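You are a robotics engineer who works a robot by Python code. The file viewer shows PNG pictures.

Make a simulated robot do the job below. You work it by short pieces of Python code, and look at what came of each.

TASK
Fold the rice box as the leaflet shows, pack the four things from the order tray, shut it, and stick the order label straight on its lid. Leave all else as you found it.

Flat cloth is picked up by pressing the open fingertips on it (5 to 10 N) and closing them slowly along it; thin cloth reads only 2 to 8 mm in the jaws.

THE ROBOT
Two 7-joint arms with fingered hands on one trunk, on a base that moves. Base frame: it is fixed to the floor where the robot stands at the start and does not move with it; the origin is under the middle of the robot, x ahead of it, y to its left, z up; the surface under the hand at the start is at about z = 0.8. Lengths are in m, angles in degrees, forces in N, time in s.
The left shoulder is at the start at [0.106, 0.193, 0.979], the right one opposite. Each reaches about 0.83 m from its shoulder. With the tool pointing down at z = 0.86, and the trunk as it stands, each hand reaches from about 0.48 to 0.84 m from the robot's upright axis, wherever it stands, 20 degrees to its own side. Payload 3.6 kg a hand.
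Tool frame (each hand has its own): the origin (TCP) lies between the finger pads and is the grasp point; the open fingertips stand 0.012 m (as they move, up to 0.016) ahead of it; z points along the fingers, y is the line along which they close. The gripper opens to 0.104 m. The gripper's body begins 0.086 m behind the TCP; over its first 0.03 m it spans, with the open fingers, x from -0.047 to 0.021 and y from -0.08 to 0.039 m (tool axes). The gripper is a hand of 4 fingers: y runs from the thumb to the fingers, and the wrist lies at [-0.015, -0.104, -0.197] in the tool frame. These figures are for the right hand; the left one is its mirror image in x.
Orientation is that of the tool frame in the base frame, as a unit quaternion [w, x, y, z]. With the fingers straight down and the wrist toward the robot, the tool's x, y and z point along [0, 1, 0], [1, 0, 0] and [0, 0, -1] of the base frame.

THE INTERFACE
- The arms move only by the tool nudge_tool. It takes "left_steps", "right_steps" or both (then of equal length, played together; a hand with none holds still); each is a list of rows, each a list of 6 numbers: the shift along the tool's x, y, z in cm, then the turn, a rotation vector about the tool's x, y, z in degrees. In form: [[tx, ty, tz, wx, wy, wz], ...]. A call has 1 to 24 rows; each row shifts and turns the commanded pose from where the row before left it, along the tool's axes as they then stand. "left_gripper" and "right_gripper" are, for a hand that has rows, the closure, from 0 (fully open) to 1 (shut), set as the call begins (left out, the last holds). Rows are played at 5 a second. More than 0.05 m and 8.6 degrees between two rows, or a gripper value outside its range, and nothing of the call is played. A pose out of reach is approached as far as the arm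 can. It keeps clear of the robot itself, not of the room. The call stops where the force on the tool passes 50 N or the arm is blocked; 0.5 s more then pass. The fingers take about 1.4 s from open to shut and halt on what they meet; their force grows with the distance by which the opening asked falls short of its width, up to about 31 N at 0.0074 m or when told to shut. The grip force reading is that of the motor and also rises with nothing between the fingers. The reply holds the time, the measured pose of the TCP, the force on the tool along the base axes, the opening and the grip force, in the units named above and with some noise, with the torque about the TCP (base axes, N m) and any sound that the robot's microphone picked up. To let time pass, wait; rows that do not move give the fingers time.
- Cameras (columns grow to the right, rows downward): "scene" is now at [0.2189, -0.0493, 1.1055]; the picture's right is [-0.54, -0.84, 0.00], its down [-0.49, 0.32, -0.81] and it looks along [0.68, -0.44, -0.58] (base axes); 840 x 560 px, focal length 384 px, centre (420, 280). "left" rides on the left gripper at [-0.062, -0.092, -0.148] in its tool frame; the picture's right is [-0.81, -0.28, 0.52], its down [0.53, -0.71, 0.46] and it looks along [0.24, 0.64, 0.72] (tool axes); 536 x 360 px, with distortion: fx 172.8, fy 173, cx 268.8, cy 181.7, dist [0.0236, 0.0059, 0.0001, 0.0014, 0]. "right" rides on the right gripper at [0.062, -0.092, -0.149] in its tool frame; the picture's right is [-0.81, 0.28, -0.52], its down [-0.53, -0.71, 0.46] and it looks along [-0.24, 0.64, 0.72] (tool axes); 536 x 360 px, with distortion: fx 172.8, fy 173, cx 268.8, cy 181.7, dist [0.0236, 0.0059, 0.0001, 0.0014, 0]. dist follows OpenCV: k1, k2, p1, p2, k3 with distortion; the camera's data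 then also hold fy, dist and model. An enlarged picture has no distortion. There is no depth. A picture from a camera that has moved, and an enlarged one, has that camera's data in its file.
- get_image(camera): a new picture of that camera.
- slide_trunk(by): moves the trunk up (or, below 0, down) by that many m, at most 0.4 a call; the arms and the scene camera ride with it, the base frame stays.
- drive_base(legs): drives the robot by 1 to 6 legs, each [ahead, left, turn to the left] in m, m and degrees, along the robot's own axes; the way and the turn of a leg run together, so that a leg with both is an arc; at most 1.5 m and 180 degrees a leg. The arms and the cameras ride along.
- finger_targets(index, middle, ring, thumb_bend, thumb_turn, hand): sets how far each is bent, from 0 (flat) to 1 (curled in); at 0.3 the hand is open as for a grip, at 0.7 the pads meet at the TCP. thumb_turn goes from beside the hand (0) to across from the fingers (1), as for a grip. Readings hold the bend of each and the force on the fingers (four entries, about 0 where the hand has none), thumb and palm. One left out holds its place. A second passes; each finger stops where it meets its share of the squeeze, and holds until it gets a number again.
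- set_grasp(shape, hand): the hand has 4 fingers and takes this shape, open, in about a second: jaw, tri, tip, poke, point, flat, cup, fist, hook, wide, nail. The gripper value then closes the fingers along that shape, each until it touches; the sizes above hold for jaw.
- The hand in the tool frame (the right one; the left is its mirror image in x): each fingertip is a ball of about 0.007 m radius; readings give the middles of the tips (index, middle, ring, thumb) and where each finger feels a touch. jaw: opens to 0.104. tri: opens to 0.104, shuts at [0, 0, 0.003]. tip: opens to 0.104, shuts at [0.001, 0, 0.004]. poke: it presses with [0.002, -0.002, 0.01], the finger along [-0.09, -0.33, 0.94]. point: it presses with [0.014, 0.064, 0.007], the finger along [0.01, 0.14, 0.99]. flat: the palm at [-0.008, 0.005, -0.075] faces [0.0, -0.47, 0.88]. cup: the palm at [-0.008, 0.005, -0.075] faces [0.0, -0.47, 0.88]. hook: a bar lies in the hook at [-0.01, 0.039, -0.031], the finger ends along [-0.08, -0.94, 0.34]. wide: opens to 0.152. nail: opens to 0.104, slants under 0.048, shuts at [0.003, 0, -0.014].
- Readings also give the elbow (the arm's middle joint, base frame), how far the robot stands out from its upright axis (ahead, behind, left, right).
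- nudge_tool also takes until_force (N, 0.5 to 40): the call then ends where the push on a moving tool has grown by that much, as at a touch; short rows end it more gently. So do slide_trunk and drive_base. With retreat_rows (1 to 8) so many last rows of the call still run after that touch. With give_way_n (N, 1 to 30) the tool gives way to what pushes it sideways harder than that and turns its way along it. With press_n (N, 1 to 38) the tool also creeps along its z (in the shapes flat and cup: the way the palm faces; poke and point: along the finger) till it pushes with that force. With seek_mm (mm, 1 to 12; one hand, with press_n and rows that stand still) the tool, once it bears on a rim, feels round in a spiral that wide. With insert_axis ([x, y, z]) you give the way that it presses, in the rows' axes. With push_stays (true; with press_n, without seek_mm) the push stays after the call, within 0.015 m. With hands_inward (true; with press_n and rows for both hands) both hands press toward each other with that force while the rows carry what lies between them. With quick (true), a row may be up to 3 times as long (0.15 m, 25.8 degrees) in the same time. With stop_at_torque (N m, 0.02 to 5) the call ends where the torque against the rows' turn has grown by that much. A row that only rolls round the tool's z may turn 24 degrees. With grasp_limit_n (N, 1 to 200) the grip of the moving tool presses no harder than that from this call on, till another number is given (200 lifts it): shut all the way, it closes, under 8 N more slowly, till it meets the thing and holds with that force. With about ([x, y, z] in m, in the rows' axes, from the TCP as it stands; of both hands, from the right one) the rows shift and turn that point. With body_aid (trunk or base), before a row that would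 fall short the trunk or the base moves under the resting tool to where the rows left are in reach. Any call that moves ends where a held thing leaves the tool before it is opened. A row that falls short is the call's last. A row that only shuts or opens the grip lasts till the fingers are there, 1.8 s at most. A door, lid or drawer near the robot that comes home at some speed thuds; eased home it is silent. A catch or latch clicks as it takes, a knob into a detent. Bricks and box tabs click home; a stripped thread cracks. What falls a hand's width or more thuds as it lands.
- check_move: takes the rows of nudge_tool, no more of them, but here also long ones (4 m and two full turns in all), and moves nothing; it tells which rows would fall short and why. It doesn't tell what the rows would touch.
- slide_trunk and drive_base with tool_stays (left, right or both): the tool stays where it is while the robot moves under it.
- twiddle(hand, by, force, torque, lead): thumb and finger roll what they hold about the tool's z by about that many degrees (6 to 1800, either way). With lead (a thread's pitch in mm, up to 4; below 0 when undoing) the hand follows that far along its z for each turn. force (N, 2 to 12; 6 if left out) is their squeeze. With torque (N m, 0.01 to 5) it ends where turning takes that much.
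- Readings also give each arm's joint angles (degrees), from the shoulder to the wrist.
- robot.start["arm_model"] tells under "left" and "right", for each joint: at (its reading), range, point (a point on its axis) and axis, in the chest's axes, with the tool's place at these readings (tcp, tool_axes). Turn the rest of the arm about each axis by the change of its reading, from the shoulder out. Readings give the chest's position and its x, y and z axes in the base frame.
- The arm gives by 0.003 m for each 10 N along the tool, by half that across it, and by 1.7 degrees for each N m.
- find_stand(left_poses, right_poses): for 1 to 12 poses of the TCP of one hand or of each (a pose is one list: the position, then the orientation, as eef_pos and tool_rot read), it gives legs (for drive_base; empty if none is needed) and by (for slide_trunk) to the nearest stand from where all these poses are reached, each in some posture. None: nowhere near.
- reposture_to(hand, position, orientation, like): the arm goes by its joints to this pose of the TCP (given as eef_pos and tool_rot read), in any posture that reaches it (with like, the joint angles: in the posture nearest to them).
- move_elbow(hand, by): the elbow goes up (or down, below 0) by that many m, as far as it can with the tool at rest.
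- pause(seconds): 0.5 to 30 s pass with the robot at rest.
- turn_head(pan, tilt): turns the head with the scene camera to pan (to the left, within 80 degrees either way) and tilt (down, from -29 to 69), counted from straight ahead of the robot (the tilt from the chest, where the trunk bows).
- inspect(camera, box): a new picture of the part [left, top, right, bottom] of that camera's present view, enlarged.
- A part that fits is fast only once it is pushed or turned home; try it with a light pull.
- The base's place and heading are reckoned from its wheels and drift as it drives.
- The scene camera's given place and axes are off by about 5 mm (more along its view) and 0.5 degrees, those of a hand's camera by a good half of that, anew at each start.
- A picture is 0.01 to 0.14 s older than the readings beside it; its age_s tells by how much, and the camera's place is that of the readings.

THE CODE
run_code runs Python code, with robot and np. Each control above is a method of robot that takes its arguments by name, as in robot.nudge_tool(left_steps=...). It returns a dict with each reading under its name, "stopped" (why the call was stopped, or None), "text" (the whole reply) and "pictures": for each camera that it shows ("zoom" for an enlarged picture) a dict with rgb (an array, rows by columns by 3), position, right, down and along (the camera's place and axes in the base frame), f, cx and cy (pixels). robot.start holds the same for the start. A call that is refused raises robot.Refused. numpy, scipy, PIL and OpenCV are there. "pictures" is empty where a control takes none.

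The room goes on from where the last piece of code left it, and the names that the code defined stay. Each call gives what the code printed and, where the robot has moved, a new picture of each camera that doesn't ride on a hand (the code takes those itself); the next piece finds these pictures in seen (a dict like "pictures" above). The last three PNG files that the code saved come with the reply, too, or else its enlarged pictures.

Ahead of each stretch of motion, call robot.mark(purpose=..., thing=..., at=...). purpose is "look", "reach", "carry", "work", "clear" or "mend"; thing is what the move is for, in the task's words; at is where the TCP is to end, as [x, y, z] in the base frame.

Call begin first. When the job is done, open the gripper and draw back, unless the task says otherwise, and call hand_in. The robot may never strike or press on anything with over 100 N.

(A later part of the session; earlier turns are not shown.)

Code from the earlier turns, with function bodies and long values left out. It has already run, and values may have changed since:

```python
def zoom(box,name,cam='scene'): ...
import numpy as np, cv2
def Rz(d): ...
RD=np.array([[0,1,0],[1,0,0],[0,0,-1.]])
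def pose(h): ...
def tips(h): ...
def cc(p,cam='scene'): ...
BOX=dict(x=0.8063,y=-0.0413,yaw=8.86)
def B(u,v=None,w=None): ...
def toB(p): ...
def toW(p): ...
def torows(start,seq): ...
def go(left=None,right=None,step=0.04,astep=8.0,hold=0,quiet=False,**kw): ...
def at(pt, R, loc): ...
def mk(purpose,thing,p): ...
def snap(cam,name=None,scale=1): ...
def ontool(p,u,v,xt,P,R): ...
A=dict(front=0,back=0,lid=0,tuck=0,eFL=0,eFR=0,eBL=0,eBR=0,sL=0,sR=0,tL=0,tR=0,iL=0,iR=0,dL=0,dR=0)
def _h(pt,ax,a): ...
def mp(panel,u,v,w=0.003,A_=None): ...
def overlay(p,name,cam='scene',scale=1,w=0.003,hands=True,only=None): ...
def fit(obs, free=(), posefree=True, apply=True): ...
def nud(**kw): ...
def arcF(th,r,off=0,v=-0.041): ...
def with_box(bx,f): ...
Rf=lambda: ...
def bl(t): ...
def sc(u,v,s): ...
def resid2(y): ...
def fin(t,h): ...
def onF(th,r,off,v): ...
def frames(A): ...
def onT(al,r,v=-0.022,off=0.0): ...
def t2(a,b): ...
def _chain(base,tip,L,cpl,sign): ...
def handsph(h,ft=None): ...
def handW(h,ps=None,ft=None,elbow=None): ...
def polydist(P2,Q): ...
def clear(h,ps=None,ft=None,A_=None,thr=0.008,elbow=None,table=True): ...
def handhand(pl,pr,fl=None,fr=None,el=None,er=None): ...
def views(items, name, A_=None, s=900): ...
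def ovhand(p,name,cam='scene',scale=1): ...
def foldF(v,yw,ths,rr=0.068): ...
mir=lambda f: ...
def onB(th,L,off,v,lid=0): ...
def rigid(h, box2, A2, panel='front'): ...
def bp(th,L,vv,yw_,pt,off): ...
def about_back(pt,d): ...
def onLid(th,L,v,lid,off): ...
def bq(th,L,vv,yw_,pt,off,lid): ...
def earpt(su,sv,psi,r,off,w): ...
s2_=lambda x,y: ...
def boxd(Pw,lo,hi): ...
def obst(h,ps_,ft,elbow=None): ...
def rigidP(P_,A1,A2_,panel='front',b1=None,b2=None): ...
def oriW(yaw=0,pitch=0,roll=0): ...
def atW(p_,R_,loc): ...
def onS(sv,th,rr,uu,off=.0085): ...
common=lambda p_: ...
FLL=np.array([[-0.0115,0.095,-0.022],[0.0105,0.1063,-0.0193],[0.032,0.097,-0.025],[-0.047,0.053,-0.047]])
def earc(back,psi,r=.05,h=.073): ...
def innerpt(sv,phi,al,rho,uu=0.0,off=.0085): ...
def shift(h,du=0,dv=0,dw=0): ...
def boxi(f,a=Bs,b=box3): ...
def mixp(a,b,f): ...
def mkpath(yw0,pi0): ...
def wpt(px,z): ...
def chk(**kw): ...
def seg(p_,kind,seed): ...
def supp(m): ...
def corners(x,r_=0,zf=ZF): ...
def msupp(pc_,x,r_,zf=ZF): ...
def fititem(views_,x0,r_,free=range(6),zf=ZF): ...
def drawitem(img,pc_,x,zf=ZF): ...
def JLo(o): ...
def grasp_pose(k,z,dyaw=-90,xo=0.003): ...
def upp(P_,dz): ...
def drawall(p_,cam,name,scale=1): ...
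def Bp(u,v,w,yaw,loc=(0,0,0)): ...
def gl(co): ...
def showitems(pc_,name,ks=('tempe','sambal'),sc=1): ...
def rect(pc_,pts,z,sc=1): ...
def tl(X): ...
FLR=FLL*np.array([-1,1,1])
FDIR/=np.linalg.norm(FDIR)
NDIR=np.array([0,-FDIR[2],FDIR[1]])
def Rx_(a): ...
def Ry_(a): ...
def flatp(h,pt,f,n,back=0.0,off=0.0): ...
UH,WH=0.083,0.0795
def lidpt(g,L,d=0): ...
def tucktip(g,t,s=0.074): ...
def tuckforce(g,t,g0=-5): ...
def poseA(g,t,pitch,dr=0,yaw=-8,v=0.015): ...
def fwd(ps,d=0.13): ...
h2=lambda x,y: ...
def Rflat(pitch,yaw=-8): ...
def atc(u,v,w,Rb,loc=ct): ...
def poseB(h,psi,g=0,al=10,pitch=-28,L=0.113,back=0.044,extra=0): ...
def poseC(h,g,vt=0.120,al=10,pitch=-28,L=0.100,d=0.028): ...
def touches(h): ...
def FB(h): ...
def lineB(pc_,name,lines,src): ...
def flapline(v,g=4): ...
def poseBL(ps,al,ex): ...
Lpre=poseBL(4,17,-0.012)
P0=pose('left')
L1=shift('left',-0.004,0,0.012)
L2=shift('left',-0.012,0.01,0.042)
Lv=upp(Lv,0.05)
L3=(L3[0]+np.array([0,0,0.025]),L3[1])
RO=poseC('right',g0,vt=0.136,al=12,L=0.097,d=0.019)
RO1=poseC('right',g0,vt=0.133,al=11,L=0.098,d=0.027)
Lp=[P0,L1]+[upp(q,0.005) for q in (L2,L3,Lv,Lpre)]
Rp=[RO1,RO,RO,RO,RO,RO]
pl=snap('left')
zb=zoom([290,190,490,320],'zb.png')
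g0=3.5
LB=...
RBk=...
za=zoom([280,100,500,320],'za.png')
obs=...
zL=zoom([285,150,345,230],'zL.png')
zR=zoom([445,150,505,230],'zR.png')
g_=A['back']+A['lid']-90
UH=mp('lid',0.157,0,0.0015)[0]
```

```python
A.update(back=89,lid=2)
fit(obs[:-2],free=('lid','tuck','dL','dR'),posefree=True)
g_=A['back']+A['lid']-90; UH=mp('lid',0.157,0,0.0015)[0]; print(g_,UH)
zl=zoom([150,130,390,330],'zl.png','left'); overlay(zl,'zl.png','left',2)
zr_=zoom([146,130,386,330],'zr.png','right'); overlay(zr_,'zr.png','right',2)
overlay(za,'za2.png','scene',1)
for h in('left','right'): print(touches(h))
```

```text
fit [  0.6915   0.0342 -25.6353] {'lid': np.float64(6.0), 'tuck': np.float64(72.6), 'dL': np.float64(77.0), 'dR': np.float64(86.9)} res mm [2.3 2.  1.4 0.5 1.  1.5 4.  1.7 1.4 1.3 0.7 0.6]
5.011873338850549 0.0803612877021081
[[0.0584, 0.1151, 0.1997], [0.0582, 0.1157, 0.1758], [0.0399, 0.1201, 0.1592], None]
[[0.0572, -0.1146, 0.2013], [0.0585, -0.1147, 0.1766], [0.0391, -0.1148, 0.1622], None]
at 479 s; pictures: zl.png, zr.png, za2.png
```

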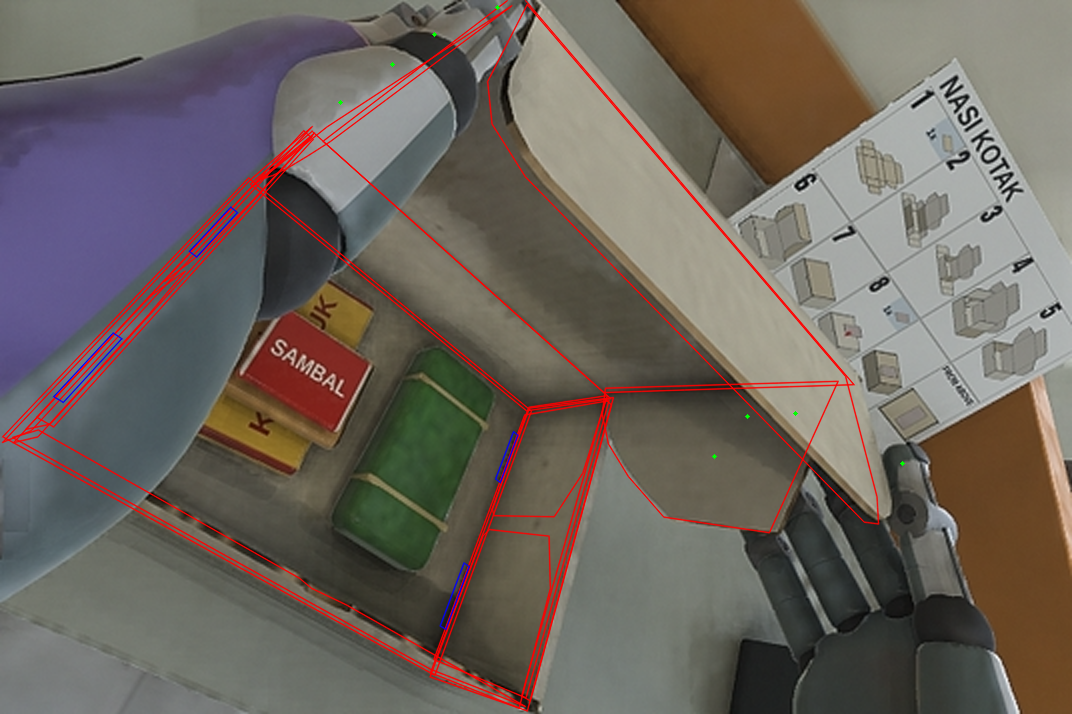

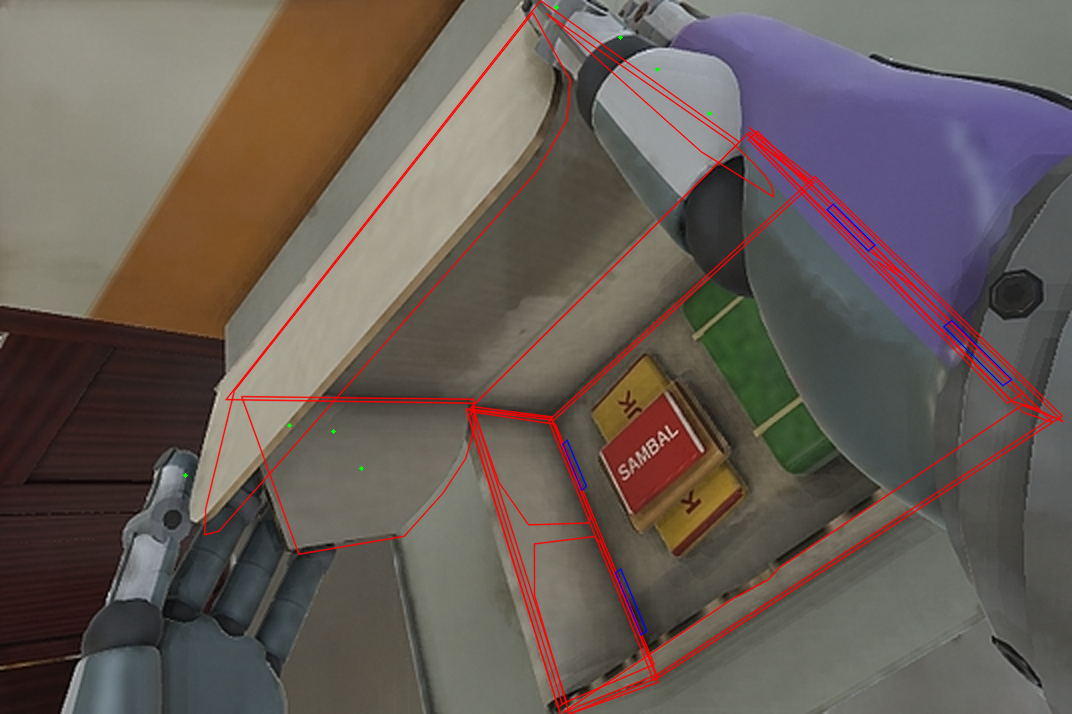

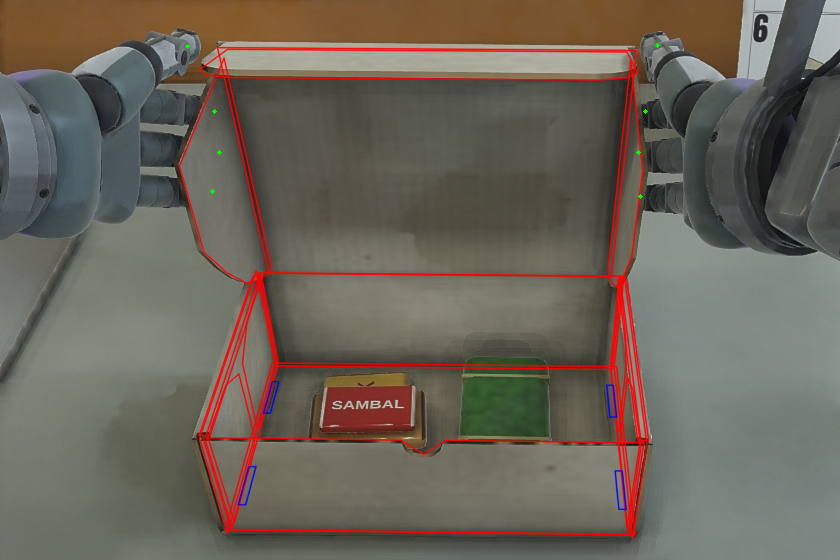

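```python
def poseD(h,g,vt,al,pitch,roll,L,d):
    sg=1 if h=='left' else -1
    e=lidpt(g,L,d); Rb=Rz(-sg*al)@Ry_(-pitch)@Rx_(-sg*roll); n=Rb@np.array([0,-sg,0])
    return flatp(h,np.array([e[0],sg*vt,e[1]]),Rb@[1,0,0],n)
def stateD(h,g):
    P_,R_=pose(h); sg=1 if h=='left' else -1
    t=toB(P_+R_@(FLL if h=='left' else FLR)[1]); Rb=Rz(-BOX['yaw'])@R_; f=Rb@FDIR; n=Rb@NDIR
    a=np.radians(g); du,dw=t[0]-UH,t[2]-WH
    return dict(vt=sg*t[1],al=-sg*np.degrees(np.arctan2(f[1],f[0])),pitch=np.degrees(np.arcsin(f[2])),roll=np.degrees(np.arcsin(n[2]/np.hypot(f[0],f[1]))),L=-du*np.sin(a)+dw*np.cos(a),d=-du*np.cos(a)-dw*np.sin(a))
sl,sr=stateD('left',4),stateD('right',4); print(sl,sr)
def mod(s,**k):
    s=dict(s)
    for a_,b_ in k.items(): s[a_]+=b_
    return s
sl1=mod(sl,vt=-0.005,al=-5,roll=5,pitch=2); sr1=mod(sr,vt=-0.0025,al=-1.5,roll=4,pitch=2)
Lp=[poseD('left',6,**sl1),poseD('left',12,**mod(sl1,pitch=3))]; Rp=[poseD('right',6,**sr1),poseD('right',12,**mod(sr1,pitch=3))]
for h,q,ft in (('left',poseD('left',4,**sl),FLL),('left',poseD('left',4,**mod(sl1,pitch=-2)),FLL),('right',poseD('right',4,**sr),FLR),('right',poseD('right',4,**mod(sr1,pitch=-2)),FLR)):
    print(h,np.round([toB(q[0]+q[1]@t) for t in ft],4).tolist())
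```

```text
{'vt': np.float64(0.11967735554067838), 'al': np.float64(10.88291873559299), 'pitch': np.float64(-28.172718820410974), 'roll': np.float64(-0.1341342878287283), 'L': np.float64(0.0972936523297814), 'd': np.float64(0.014387399525968144)} {'vt': np.float64(0.12101056343903913), 'al': np.float64(8.165718587707337), 'pitch': np.float64(-27.794887428394095), 'roll': np.float64(-0.011303530323689174), 'L': np.float64(0.09841465699699857), 'd': np.float64(0.015135476153911798)}
left [[0.0592, 0.1153, 0.2], [0.0592, 0.1197, 0.1756], [0.0397, 0.1228, 0.1617], [0.0328, 0.1167, 0.2543]]
left [[0.06, 0.1122, 0.2003], [0.0592, 0.1147, 0.1756], [0.0394, 0.1142, 0.1619], [0.0339, 0.1144, 0.2548]]
right [[0.0585, -0.1167, 0.2011], [0.0584, -0.121, 0.1766], [0.0388, -0.1232, 0.1627], [0.0317, -0.117, 0.2553]]
right [[0.0589, -0.1157, 0.2013], [0.0584, -0.1185, 0.1766], [0.0387, -0.1187, 0.1628], [0.0324, -0.1178, 0.2556]]
at 479 s; pictures: none, as the robot has not moved
```

```python
sl1=mod(sl,vt=-0.005,al=-4.5,roll=4.5,pitch=2)
Lp=[poseD('left',6,**sl1),poseD('left',12,**mod(sl1,pitch=3))]
mk('work',"lid",Lp[-1])
r=go(left=Lp,right=Rp,step=0.006,astep=2.5)
for h in('left','right'): print(touches(h),FB(h))
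za=zoom([280,100,500,320],'za.png')
zL=zoom([285,160,345,240],'zL.png'); zR=zoom([445,160,505,240],'zR.png')
for zz,nm_,sg in((zL,'zL.png',1),(zR,'zR.png',-1)):
    Ls=[([(0.079,sg*0.1155,0.081),(-0.079,sg*0.1155,0.081)],(255,0,0)),([(0.079,sg*0.1245,0.081),(-0.079,sg*0.1245,0.081)],(255,255,0)),(flapline(sg*0.1155,11),(0,255,255))]
    lineB(cc(zz,'scene'),nm_,Ls,nm_)
```

```text
t 481.4 stopped: None
  left B [-0.025   0.0461  0.2169] err 0.0008 0.4 F [-1.1  5.8 -0.8] ff [1.4, 2.1, 1.3, 0.0, 0.0, 0.0] open 0.0961 q [ 74  46 -38 116  36 -51 131]
  right B [-0.0279 -0.051   0.2164] err 0.0007 0.3 F [ 0.2 -3.6  1.2] ff [3.0, 1.6, 0.1, 0.0, 0.0, 0.0] open 0.0001 q [ 93  41 -65 115  22 -54 155]
  extra {'left_touch': [[-0.0111, 0.0947, -0.0196], [0.0104, 0.1043, -0.0137], [0.0314, 0.0931, -0.0183], None], 'right_touch': [[0.0122, 0.0939, -0.02], [-0.0099, 0.1045, -0.0138], None, None], "left joints allow a turn about the tool's z of": [360.0, -140.0], "right joints allow a turn about the tool's z of": [80.0, -70.0]}
[[0.0455, 0.11, 0.1961], [0.0472, 0.1089, 0.1719], [0.0278, 0.1067, 0.1576], None] [ 1.1 -5.8  0.8]
[[0.0428, -0.1143, 0.1975], [0.0454, -0.1134, 0.1724], None, None] [-0.2  3.6 -1.2]
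at 481 s; pictures: scene, za.png, zL.png, zR.png
```

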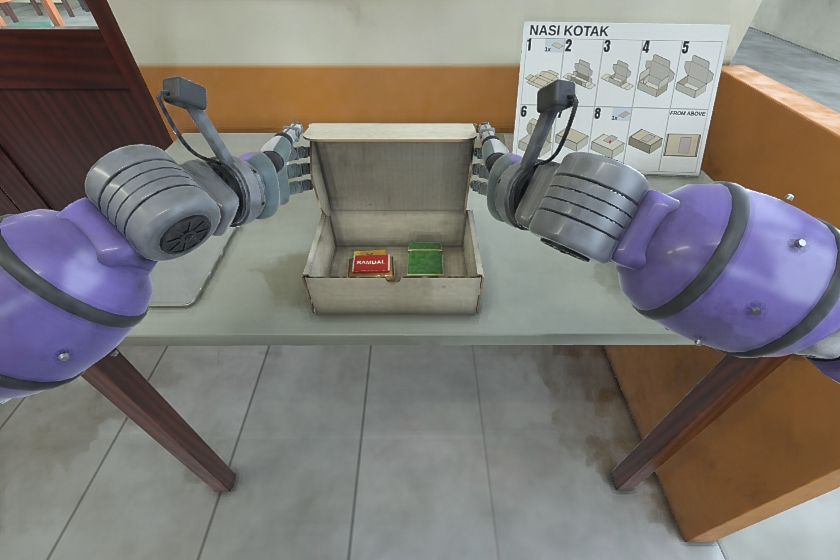

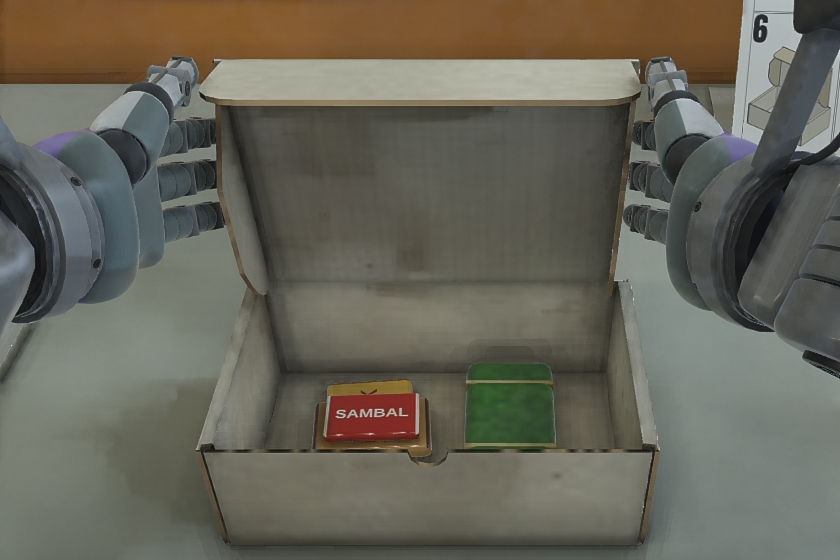

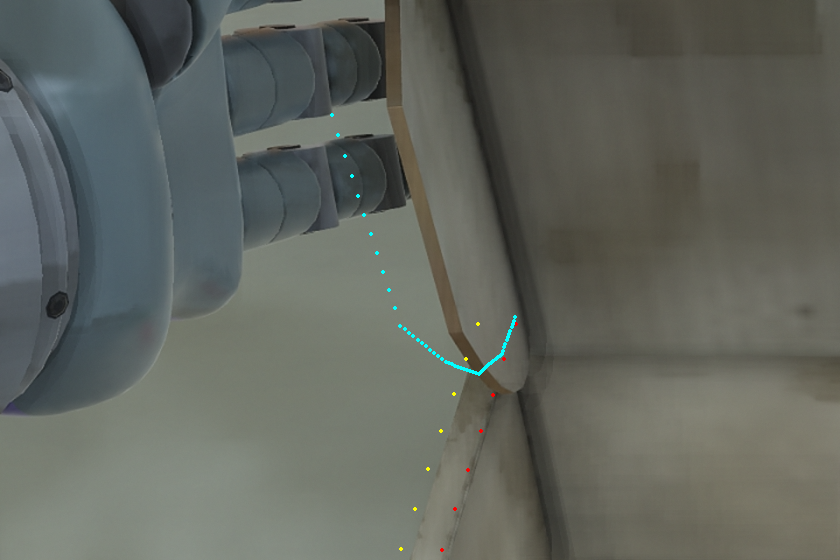

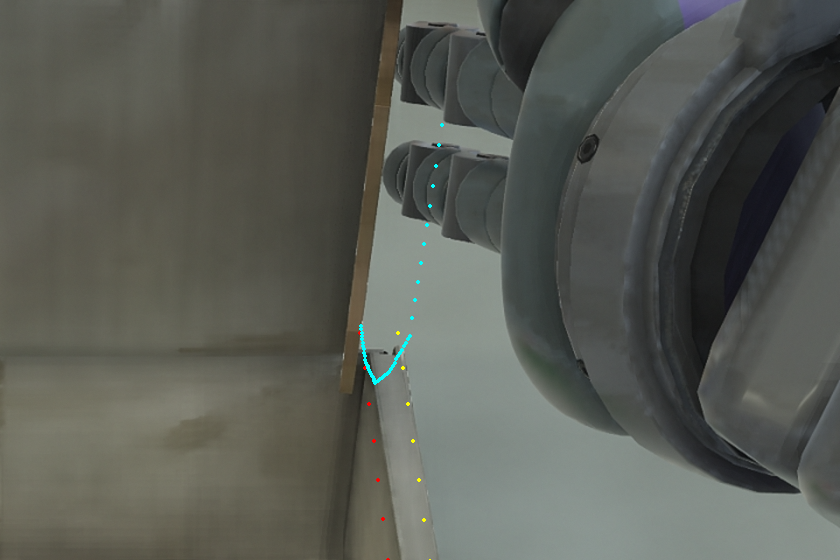

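```python
A.update(dL=96,dR=96,lid=9)
obs=[(za,'scene',('sL',-0.0805,0.123,0.0015),(225,543)),(za,'scene',('sR',-0.0805,-0.123,0.0015),(644,543)),
(za,'scene',('sL',-0.0805,0.2015,0.0015),(198,449)),(za,'scene',('sR',-0.0805,-0.2015,0.0015),(658,449)),
(za,'scene',('lid',0.311,-0.113,0.0),(638,60)),(za,'scene',('lid',0.311,0.113,0.0),(214,60)),
(za,'scene',('tuck',0.384,0.088,0.0015),(235,103)),(za,'scene',('tuck',0.384,-0.088,0.0015),(599,103)),
(zL,'scene',('dL',0.281,0.1813,0.0015),(394,107)),(zL,'scene',('dL',0.2256,0.1814,0.0015),(455,333)),
(zR,'scene',('dR',0.281,-0.1813,0.0015),(383,106)),(zR,'scene',('sR',0.0805,-0.2015,0.0015),(398,346))]
fit(obs,free=('lid','tuck','dL','dR'),posefree=True)
g_=A['back']+A['lid']-90; print(g_)
overlay(za,'za2.png','scene',1)
zl=zoom([150,130,390,330],'zl.png','left'); overlay(zl,'zl.png','left',2)
sl,sr=stateD('left',g_),stateD('right',g_); print({k:round(float(v),4) for k,v in sl.items()},{k:round(float(v),4) for k,v in sr.items()})
print(toW(B(0,0,0)))
```

```text
fit [  0.6848   0.0349 -24.6894] {'lid': np.float64(9.5), 'tuck': np.float64(73.3), 'dL': np.float64(96.0), 'dR': np.float64(98.4)} res mm [1.6 1.8 0.7 1.  1.  0.4 2.6 3.  0.3 0.8 0.4 0.8]
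8.524740281531493
{'vt': 0.1161, 'al': 6.9643, 'pitch': -23.2831, 'roll': 4.1471, 'L': 0.0954, 'd': 0.0119} {'vt': 0.1177, 'al': 5.4618, 'pitch': -22.8598, 'roll': 4.1311, 'L': 0.0963, 'd': 0.0178}
[0.6428 0.0413 0.8   ]
at 481 s; pictures: za2.png, zl.png
```

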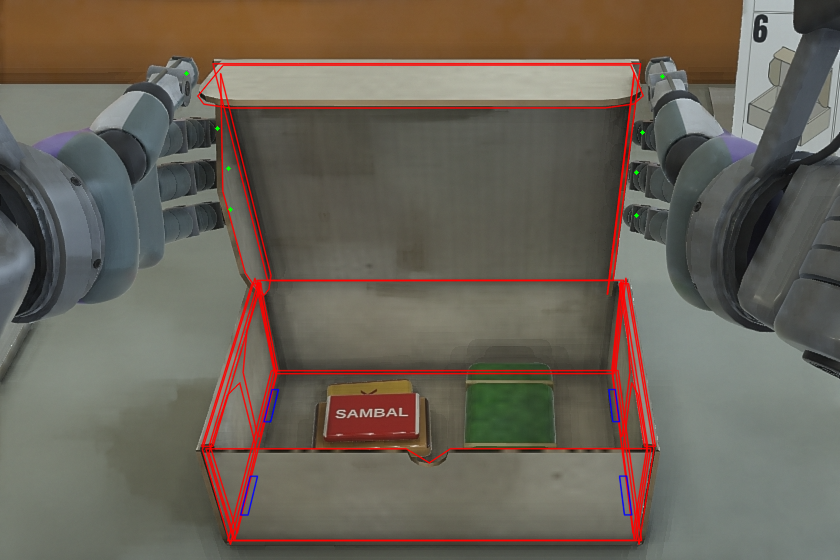

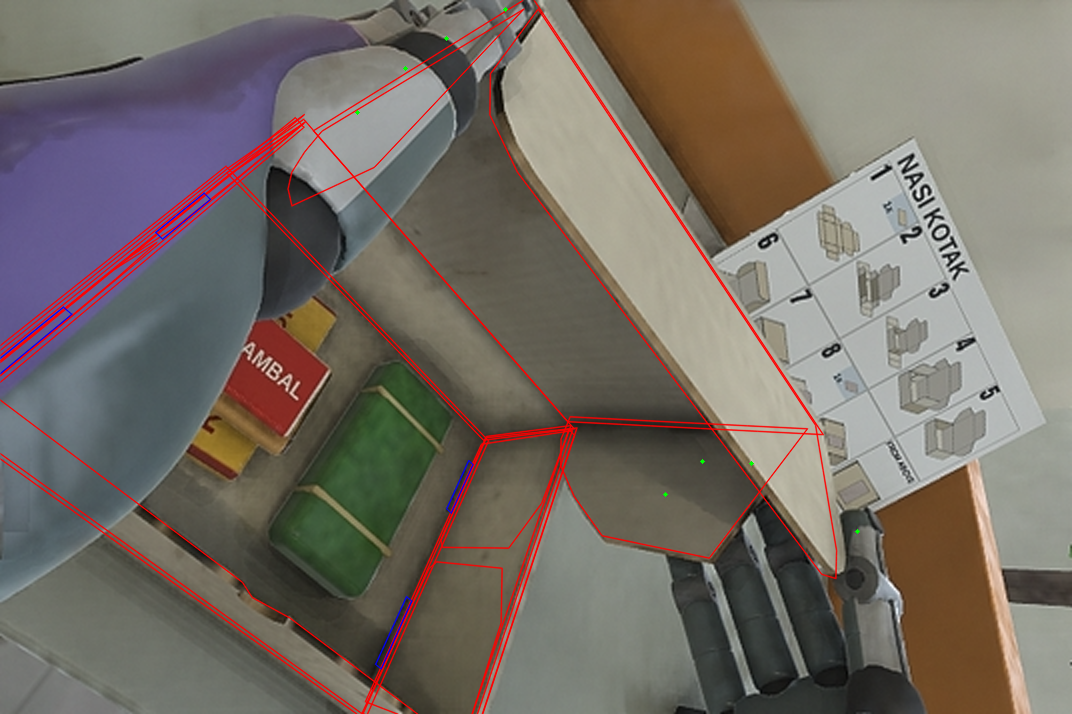

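```python
def dragp(h,s,g,k,dn):
    s2=mod(s,pitch=21*k,al=(11-s['al'])*k,roll=-1*k,vt=-0.0005*k)
    return upp(poseD(h,g,**s2),-dn)
seq=[(11,0.07,0.002),(17,0.22,0.0028),(25,0.42,0.003),(34,0.62,0.003),(43,0.82,0.003),(52,1.0,0.003)]
Lp=[dragp('left',sl,*s) for s in seq]; Rp=[dragp('right',sr,*s) for s in seq]
for s,a_,b_ in zip(seq,Lp,Rp):
    A2=dict(A); A2.update(lid=s[0]+1,dL=93,dR=93,tuck=75)
    f=lambda t:' '.join(x for x in t.split() if '-dL' not in x and '-dR' not in x)
    print(s[0],f(clear('left',a_,FLL,A2,thr=0.010)),'|',f(clear('right',b_,FLR,A2,thr=0.010)),obst('right',b_,FLR))
chk(left=Lp,right=Rp)
```

```text
11 indextip-lid:1 thumb-tuck:1 thumbtip-tuck:2 middletip-lid:4 | thumb-tuck:3 thumbtip-tuck:3 indextip-lid:7 
17 indextip-lid:0 thumb-tuck:3 thumbtip-tuck:4 middletip-lid:5 | thumb-tuck:4 thumbtip-tuck:5 indextip-lid:7 
25 indextip-lid:-1 middletip-lid:5 thumb-tuck:7 thumbtip-tuck:8 | indextip-lid:5 thumb-tuck:6 thumbtip-tuck:7 
34 indextip-lid:-2 middletip-lid:5 | indextip-lid:4 
43 indextip-lid:-4 middletip-lid:6 index-lid:8 | indextip-lid:2 
52 indextip-lid:-5 index-lid:6 middletip-lid:6 | indextip-lid:1 
left rows 6 worst [0. 0. 2.] q [ 40  44 -27 120   2 -17 134] elbowW [0.1411 0.3988 0.8934] right rows 6 worst [0. 0. 4.] q [ 59  44 -55 119 -31 -30 170] elbowW [ 0.2059 -0.3913  0.9141] every row is in reach
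at 481 s; pictures: scene
```

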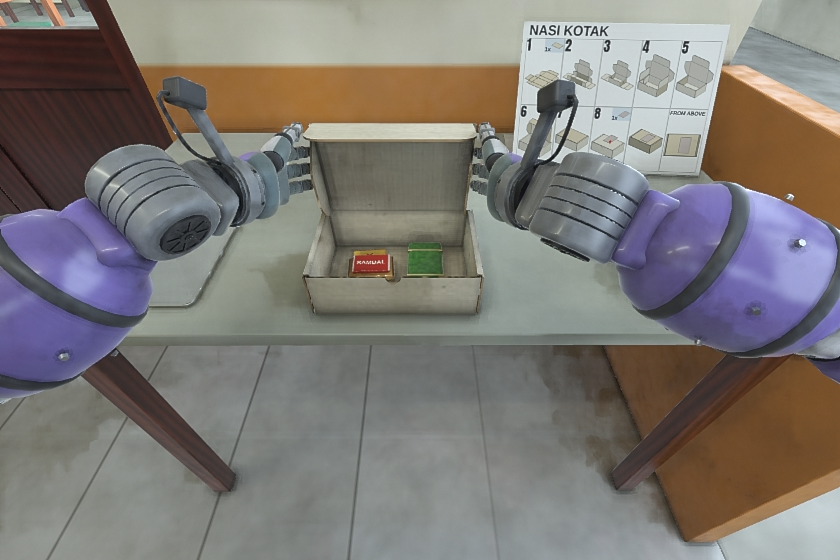

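```python
print([j['range'] for j in robot.start['arm_model']['right']['joints']] if 'joints' in robot.start['arm_model']['right'] else robot.start['arm_model']['right'].keys())
mk('work',"lid",Lp[-1])
r=go(left=Lp,right=Rp,step=0.009,astep=3)
for h in('left','right'): print(touches(h),FB(h))
A.update(lid=51,dL=91,dR=91)
za=zoom([280,150,500,330],'za.png'); overlay(za,'za2.png','scene',1)
zl=zoom([150,130,390,330],'zl.png','left'); overlay(zl,'zl.png','left',2)
```

```text
dict_keys(['at', 'range', 'point', 'axis', 'slides', 'tcp', 'tool_axes'])
t 485.1 stopped: None
  left B [-0.0925  0.0545  0.144 ] err 0.0020 0.9 F [-0.4  0.5  0.8] ff [0.0, 0.1, 0.0, 0.1, 0.0, 0.0] open 0.0961 q [ 40  44 -26 119   5 -16 131]
  right B [-0.0966 -0.0562  0.1392] err 0.0016 0.9 F [ 0.2  0.1 -0.5] ff [0.1, 0.0, 0.0, 0.1, 0.1, 0.0] open 0.0001 q [ 48  36 -40 119 -14 -24 145]
  extra {"left joints allow a turn about the tool's z of": [360.0, -180.0], "right joints allow a turn about the tool's z of": [180.0, -360.0]}
[None, None, None, None] [ 0.4 -0.5 -0.8]
[None, None, None, None] [-0.2 -0.1  0.5]
at 485 s; pictures: scene, za.png, za2.png, zl.png
```

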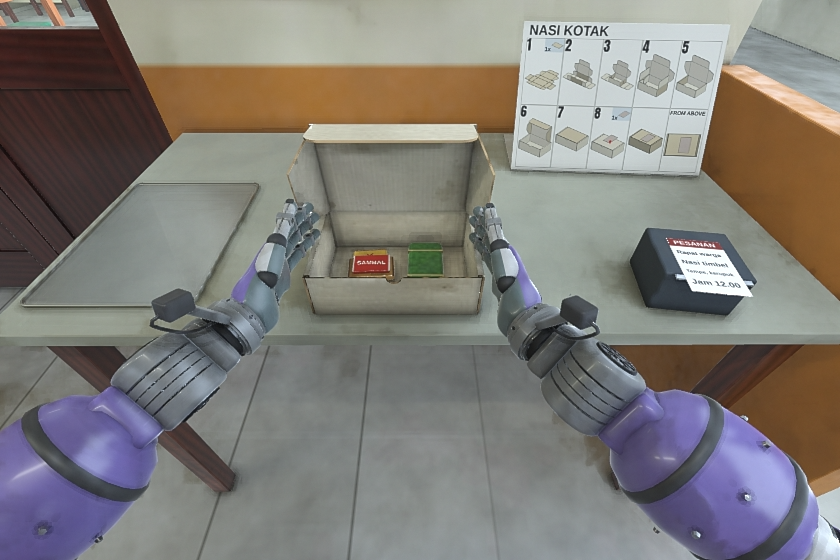

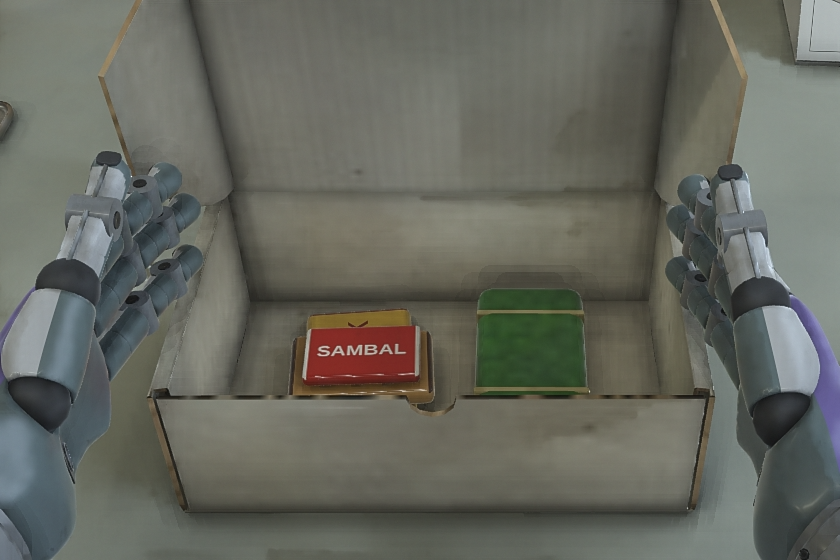

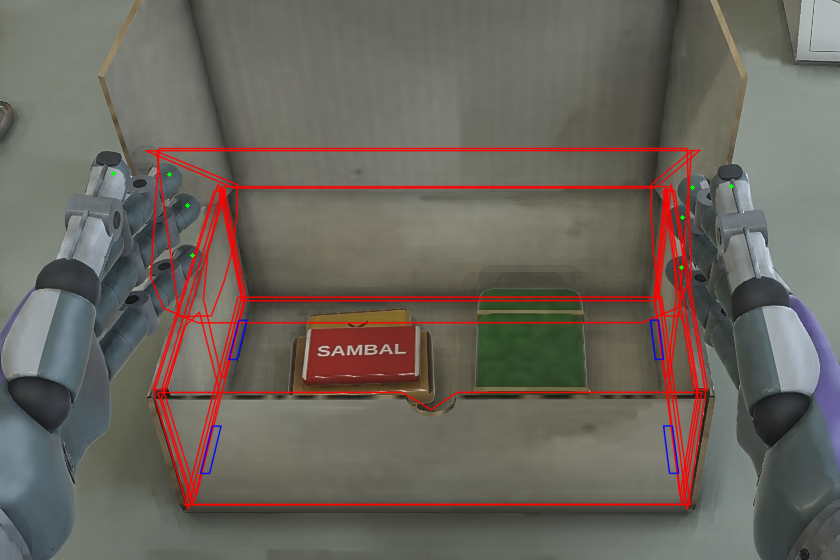

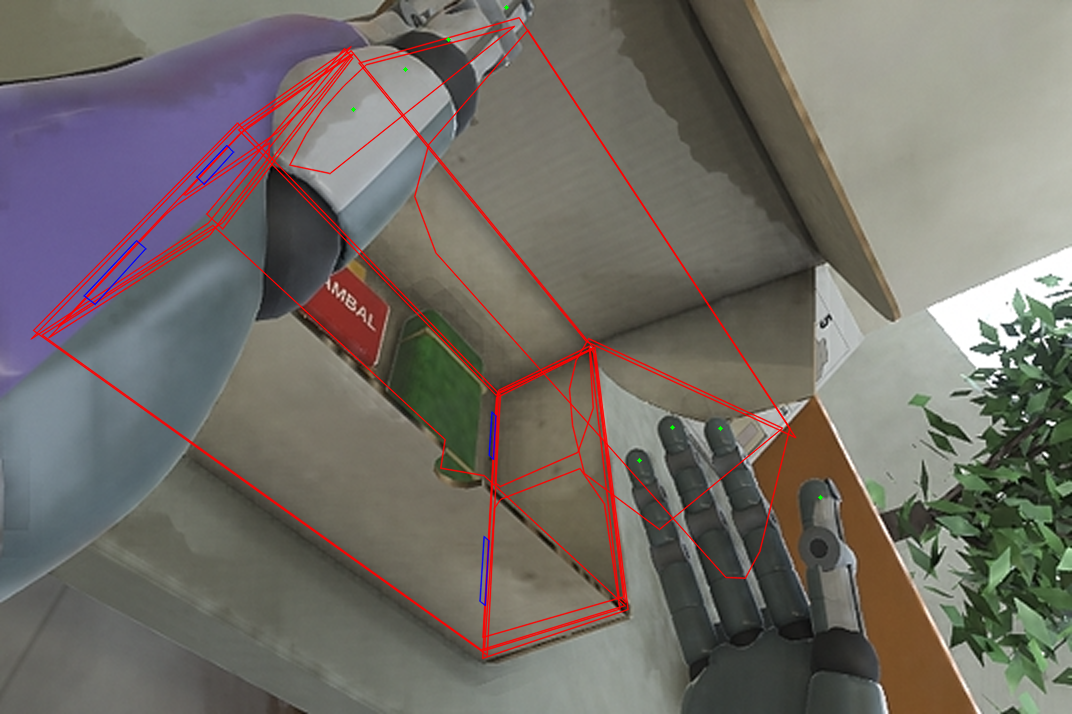

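```python
za=zoom([280,110,500,320],'za.png')
A.update(lid=10,dL=70,dR=70,tuck=74)
overlay(za,'za2.png','scene',1)
zr_=zoom([146,100,386,300],'zr.png','right'); overlay(zr_,'zr.png','right',2)
print(robot.start['arm_model']['right']['range'],robot.start['arm_model']['left']['range'])
```

```text
[[-66.0, 170.0], [-23.0, 147.0], [-147.0, 147.0], [2.0, 144.0], [-164.0, 164.0], [-115.0, 115.0], [-172.0, 172.0]] [[-66.0, 170.0], [-23.0, 147.0], [-147.0, 147.0], [2.0, 144.0], [-164.0, 164.0], [-115.0, 115.0], [-172.0, 172.0]]
at 485 s; pictures: za.png, za2.png, zr.png
```

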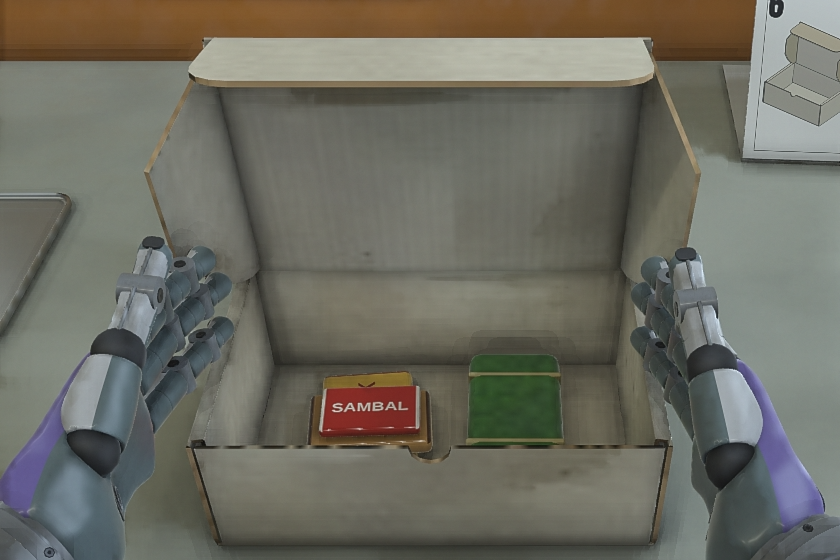

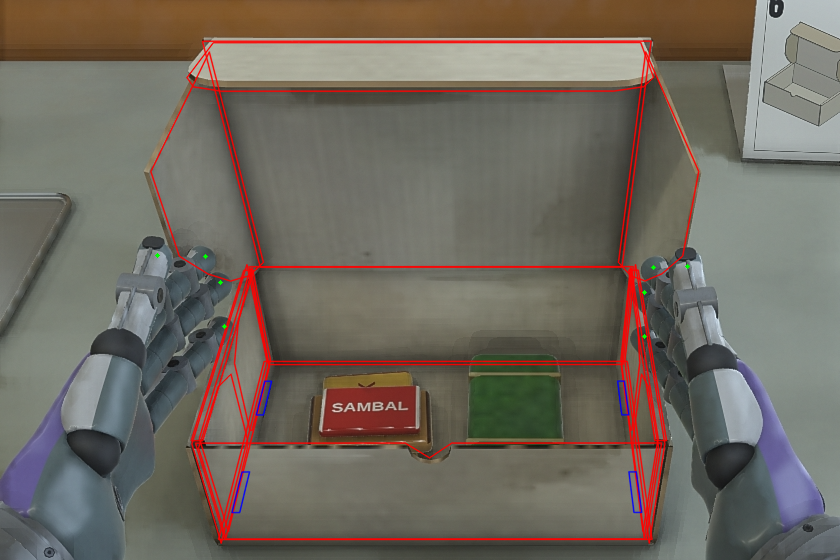

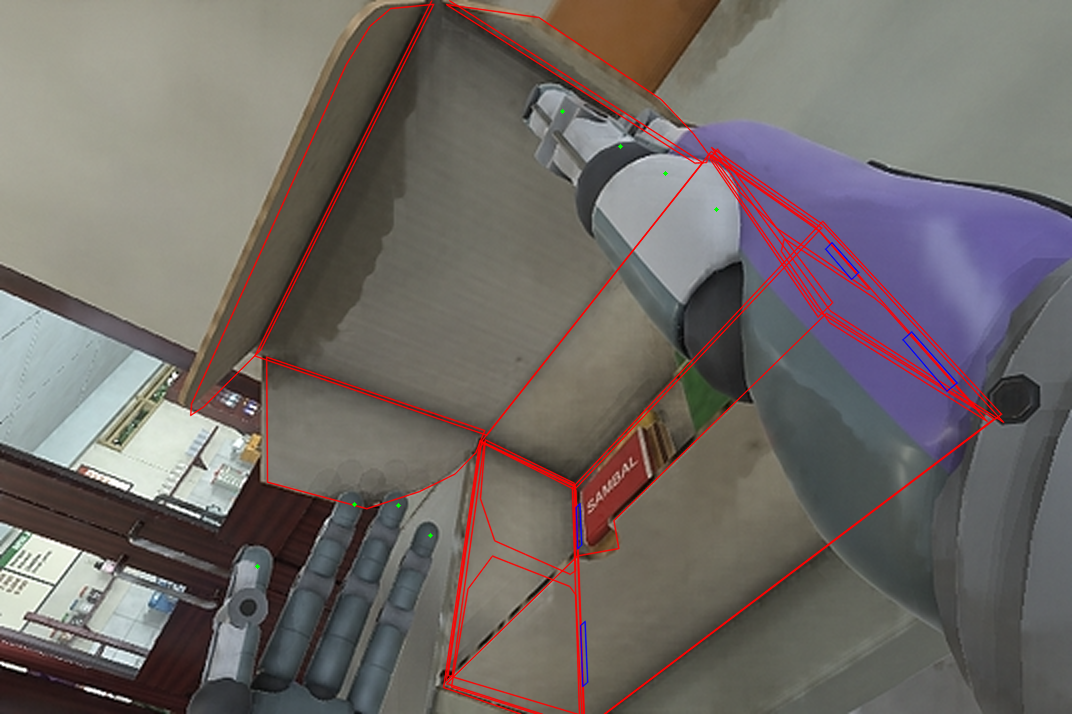

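```python
obs=[(za,'scene',('sL',-0.0805,0.123,0.0015),(218,544)),(za,'scene',('sR',-0.0805,-0.123,0.0015),(657,543)),
(za,'scene',('sL',-0.0805,0.2015,0.0015),(188,446)),(za,'scene',('sR',-0.0805,-0.2015,0.0015),(671,446)),
(za,'scene',('lid',0.311,-0.113,0.0),(651,39)),(za,'scene',('lid',0.311,0.113,0.0),(204,39)),
(za,'scene',('tuck',0.384,0.088,0.0015),(226,84)),(za,'scene',('tuck',0.384,-0.088,0.0015),(611,84)),
(za,'scene',('dL',0.281,0.1813,0.0015),(147,173)),(za,'scene',('dR',0.281,-0.1813,0.0015),(699,175))]
fit(obs,free=('lid','tuck','dL','dR'),posefree=True)
print(RD)
def JRo(o): return JLo(o)*np.array([-1,1,1])
def Jo(h,o): return JLo(o) if h=='left' else JRo(o)
def clampp(h,g,o=0.064,th=40,p0=10,k0=0,Lt=0.115,vt=0.119,dI=-0.0085,ft=None):
    sg=1 if h=='left' else -1
    ft=Jo(h,o) if ft is None else ft
    Rl_=Ry_(-k0)@Rz(-sg*th)@Ry_(-p0)@RD     # in the lid's axes (x = -d, z = L)
    rel=Rl_@(ft[0]-ft[3]); dt=dI+rel[0]
    e=lidpt(g,Lt,dt)
    return at((e[0],sg*vt,e[1]),Ry_(-g)@Rl_,ft[3])
def inlid(X,g):
    t=toB(X); a=np.radians(g); du,dw=t[0]-UH,t[2]-WH
    return np.round([-du*np.sin(a)+dw*np.cos(a),-du*np.cos(a)-dw*np.sin(a),t[1]],4)
g_=A['back']+A['lid']-90; print(g_)
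for th,p0,o in ((40,10,0.064),(35,14,0.064),(35,14,0.072)):
    q=clampp('left',g_,o,th,p0); A2=dict(A); A2.update(dL=92,dR=92)
    print(th,p0,o,[inlid(q[0]+q[1]@t,g_).tolist() for t in JLo(o)]); print('  ',clear('left',q,JLo(o),A2,thr=0.015))
    q=clampp('left',55,o,th,p0); A2.update(lid=56); print('  ',clear('left',q,JLo(o),A2,thr=0.015))
```

```text
fit [  0.6832   0.0346 -24.5896] {'lid': np.float64(10.2), 'tuck': np.float64(72.4), 'dL': np.float64(69.2), 'dR': np.float64(72.1)} res mm [1.  2.1 1.1 0.9 0.6 0.2 2.2 2.5 0.2 0.8]
[[ 0.  1.  0.]
 [ 1.  0.  0.]
 [ 0.  0. -1.]]
9.193960488628818
40 10 0.064 [[0.1277, -0.0085, 0.0643], [0.1267, -0.0196, 0.0772], [0.1309, -0.0307, 0.09], [0.115, 0.0474, 0.119]]
   thenar-tuck:-1 thumbtip-dL:-0 index-tuck:-0 index-lid:-0 thumb-dL:-0 indextip-lid:0 thumb-tuck:2 indextip-tuck:5 middletip-lid:11
   thenar-tuck:-1 thumbtip-dL:-0 index-tuck:-0 index-lid:-0 thumb-dL:-0 indextip-lid:0 thumb-tuck:2 indextip-tuck:5 middletip-lid:11
35 14 0.064 [[0.1331, -0.0085, 0.07], [0.1322, -0.0184, 0.0838], [0.1363, -0.0282, 0.0977], [0.115, 0.051, 0.119]]
   index-tuck:-0 index-lid:-0 indextip-lid:0 thumbtip-dL:0 thenar-tuck:1 thumb-dL:2 indextip-tuck:2 thumb-tuck:4 middletip-lid:10 middle-tuck:14 middle-lid:14
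   index-tuck:-0 index-lid:-0 indextip-lid:0 thumbtip-dL:0 thenar-tuck:1 thumb-dL:2 indextip-tuck:2 thumb-tuck:4 middletip-lid:10 middle-tuck:15 middle-lid:15
35 14 0.072 [[0.1351, -0.0085, 0.0655], [0.1341, -0.0184, 0.0793], [0.1382, -0.0282, 0.0932], [0.115, 0.0574, 0.119]]
   index-tuck:-1 index-lid:-1 indextip-lid:0 indextip-tuck:0 thumbtip-dL:0 thenar-tuck:1 thumb-dL:3 thumb-tuck:4 middletip-lid:10 middle-tuck:14 middle-lid:14 middletip-tuck:15
   index-tuck:-1 index-lid:-1 indextip-lid:0 indextip-tuck:0 thumbtip-dL:0 thenar-tuck:1 thumb-dL:3 thumb-tuck:4 thumbtip-tL:10 middletip-lid:10 thumbtip-iL:10 thumbtip-sL:10 thumbtip-eFL:14 middle-tuck:14 middle-lid:14 middletip-tuck:15
at 485 s; pictures: none, as the robot has not moved
```

```python
CP=dict(o=0.062,th=36,p0=15,Lt=0.116)
def offl(q,g,dL=0,dd=0,dv=0):
    a=np.radians(g); return (q[0]+Rz(BOX['yaw'])@np.array([-dL*np.sin(a)-dd*np.cos(a),dv,dL*np.cos(a)-dd*np.sin(a)]),q[1])
g0=9
plans={}
for h,sg in(('left',1),('right',-1)):
    C0=clampp(h,g0,**CP); hov=offl(C0,g0,0.055,-0.006,sg*0.032); low=offl(C0,g0,0,-0.006,sg*0.028)
    P0=pose(h)
    v1=mixp(P0,hov,0.3); v1=(B(-0.11,sg*0.125,0.20),v1[1])
    v2=mixp(P0,hov,0.7); v2=(B(-0.03,sg*0.15,0.262),v2[1])
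    plans[h]=(v1,v2,hov,low,C0)
    for a_,b_,ft in ((P0,v1,FLL if h=='left' else FLR),(v1,v2,Jo(h,0.104)),(v2,hov,Jo(h,0.07)),(hov,low,Jo(h,0.062))):
        for f_ in (.25,.5,.75,1):
            q=mixp(a_,b_,f_); print(h,np.round(toB(q[0]),3),clear(h,q,ft,thr=0.014))
    print('open at v1',clear(h,v1,Jo(h,0.104),thr=0.02))
chk(left=list(plans['left'])+[clampp('left',30,**CP),clampp('left',55,**CP)],right=list(plans['right'])+[clampp('right',30,**CP),clampp('right',55,**CP)])
chk(left=list(plans['left']),right=list(plans['right']))
print(handhand(plans['left'][4],plans['right'][4],JLo(.062),JRo(.062)),handhand(plans['left'][0],plans['right'][0],JLo(.104),JRo(.104)))
```

```text
left [-0.096  0.073  0.158] middletip-dL:1 indextip-dL:9 ringtip-dL:13
left [-0.101  0.09   0.172] middletip-dL:0 indextip-dL:8
left [-0.105  0.108  0.186] middletip-dL:14
left [-0.11   0.125  0.2  ] 
left [-0.09   0.131  0.216] 
left [-0.07   0.137  0.231] 
left [-0.05   0.144  0.246] 
left [-0.03   0.15   0.262] 
left [-0.013  0.145  0.262] 
left [0.004 0.14  0.262] 
left [0.021 0.135 0.263] 
left [0.038 0.13  0.263] 
left [0.04  0.129 0.249] 
left [0.042 0.128 0.236] indextip-tuck:9 indextip-lid:9
left [0.044 0.127 0.222] indextip-lid:7 indextip-tuck:7 thumbtip-dL:10 index-lid:11 index-tuck:11 indextip-dL:12
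left [0.046 0.126 0.208] index-tuck:6 index-lid:6 indextip-lid:6 indextip-tuck:8 thumbtip-dL:9 thumb-dL:10 indextip-dL:13
open at v1 
right [-0.099 -0.073  0.154] middletip-dR:1 indextip-dR:10
right [-0.103 -0.09   0.17 ] middletip-dR:3 indextip-dR:9
right [-0.106 -0.108  0.185] 
right [-0.11  -0.125  0.2  ] 
right [-0.09  -0.131  0.216] 
right [-0.07  -0.137  0.231] 
right [-0.05  -0.144  0.246] 
right [-0.03  -0.15   0.262] 
right [-0.013 -0.145  0.262] 
right [ 0.004 -0.14   0.262] 
right [ 0.021 -0.135  0.263] 
right [ 0.038 -0.13   0.263] 
right [ 0.04  -0.129  0.249] 
right [ 0.042 -0.128  0.236] indextip-tuck:9 indextip-lid:9
right [ 0.044 -0.127  0.222] indextip-lid:7 indextip-tuck:7 index-lid:11 index-tuck:11 indextip-dR:12 thumbtip-dR:13
right [ 0.046 -0.126  0.208] index-tuck:6 index-lid:6 indextip-lid:6 indextip-tuck:8 thumbtip-dR:12 indextip-dR:13 thumb-dR:13
open at v1 
left rows 24 worst [0.0001 0.0525 5.    ] q [ 72  59 -66 115 -63 -30  94] elbowW [0.2084 0.4472 0.9912] right rows 24 worst [ 0.      0.0002 17.    ] q [ 86  49 -83 115 -54 -41  85] elbowW [ 0.2664 -0.41    0.9941] every row is in reach 
left rows 17 worst [0.0001 0.0525 5.    ] q [ 145   45 -120   90   88  -19   15] elbowW [0.3042 0.395  1.2046] right rows 17 worst [0.     0.0001 8.    ] q [ 141   36 -115   89   72  -23   34] elbowW [ 0.3362 -0.3531  1.202 ] every row is in reach 
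index/index:122 thumbtip/thumbtip:207
at 485 s; pictures: scene
```

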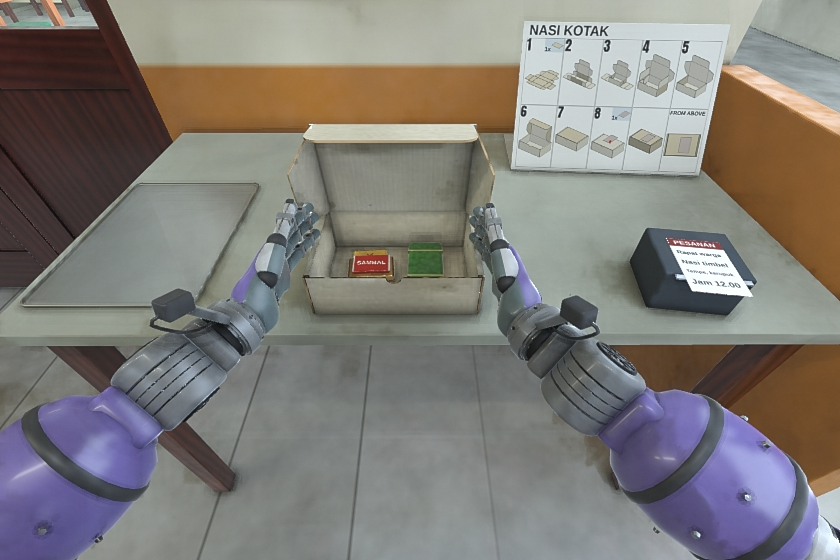

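```python
for gs in ([18],[18,27],[18,27,36],[18,27,36,45],[18,27,36,45,55]):
    chk(left=[plans['left'][i] for i in (0,2,4)]+[clampp('left',g,**CP) for g in gs],right=[plans['right'][i] for i in (0,2,4)]+[clampp('right',g,**CP) for g in gs])
```

```text
left rows 18 worst [0.0001 0.0423 7.    ] q [ 139   52 -115  102   45  -19   47] elbowW [0.2855 0.4229 1.1751] right rows 18 worst [ 0.      0.0001 15.    ] q [ 136   42 -109  101   37  -27   58] elbowW [ 0.325  -0.3804  1.1731] every row is in reach 
left rows 20 worst [0.0001 0.0423 7.    ] q [123  59 -99 110  18 -24  59] elbowW [0.2671 0.444  1.1213] right rows 20 worst [ 0.      0.0001 15.    ] q [ 124   47 -100  110   13  -33   66] elbowW [ 0.314  -0.4006  1.1255] every row is in reach 
left rows 22 worst [0.0001 0.0423 7.    ] q [106  62 -87 116  -7 -27  69] elbowW [0.2482 0.4532 1.0764] right rows 22 worst [ 0.      0.0001 15.    ] q [112  49 -94 115  -8 -38  72] elbowW [ 0.3012 -0.4108  1.082 ] every row is in reach 
left rows 24 worst [0.0001 0.0423 7.    ] q [ 89  62 -76 118 -33 -29  80] elbowW [0.2294 0.4545 1.0359] right rows 24 worst [ 0.      0.0001 15.    ] q [100  50 -89 117 -29 -40  78] elbowW [ 0.2869 -0.414   1.0419] every row is in reach 
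left rows 26 worst [0.0001 0.0423 7.    ] q [ 74  60 -68 115 -64 -31  95] elbowW [0.2107 0.4482 0.9956] right rows 26 worst [ 0.      0.0001 15.    ] q [ 89  49 -86 115 -54 -43  87] elbowW [ 0.2713 -0.4106  1.0027] every row is in reach
at 485 s; pictures: scene
```

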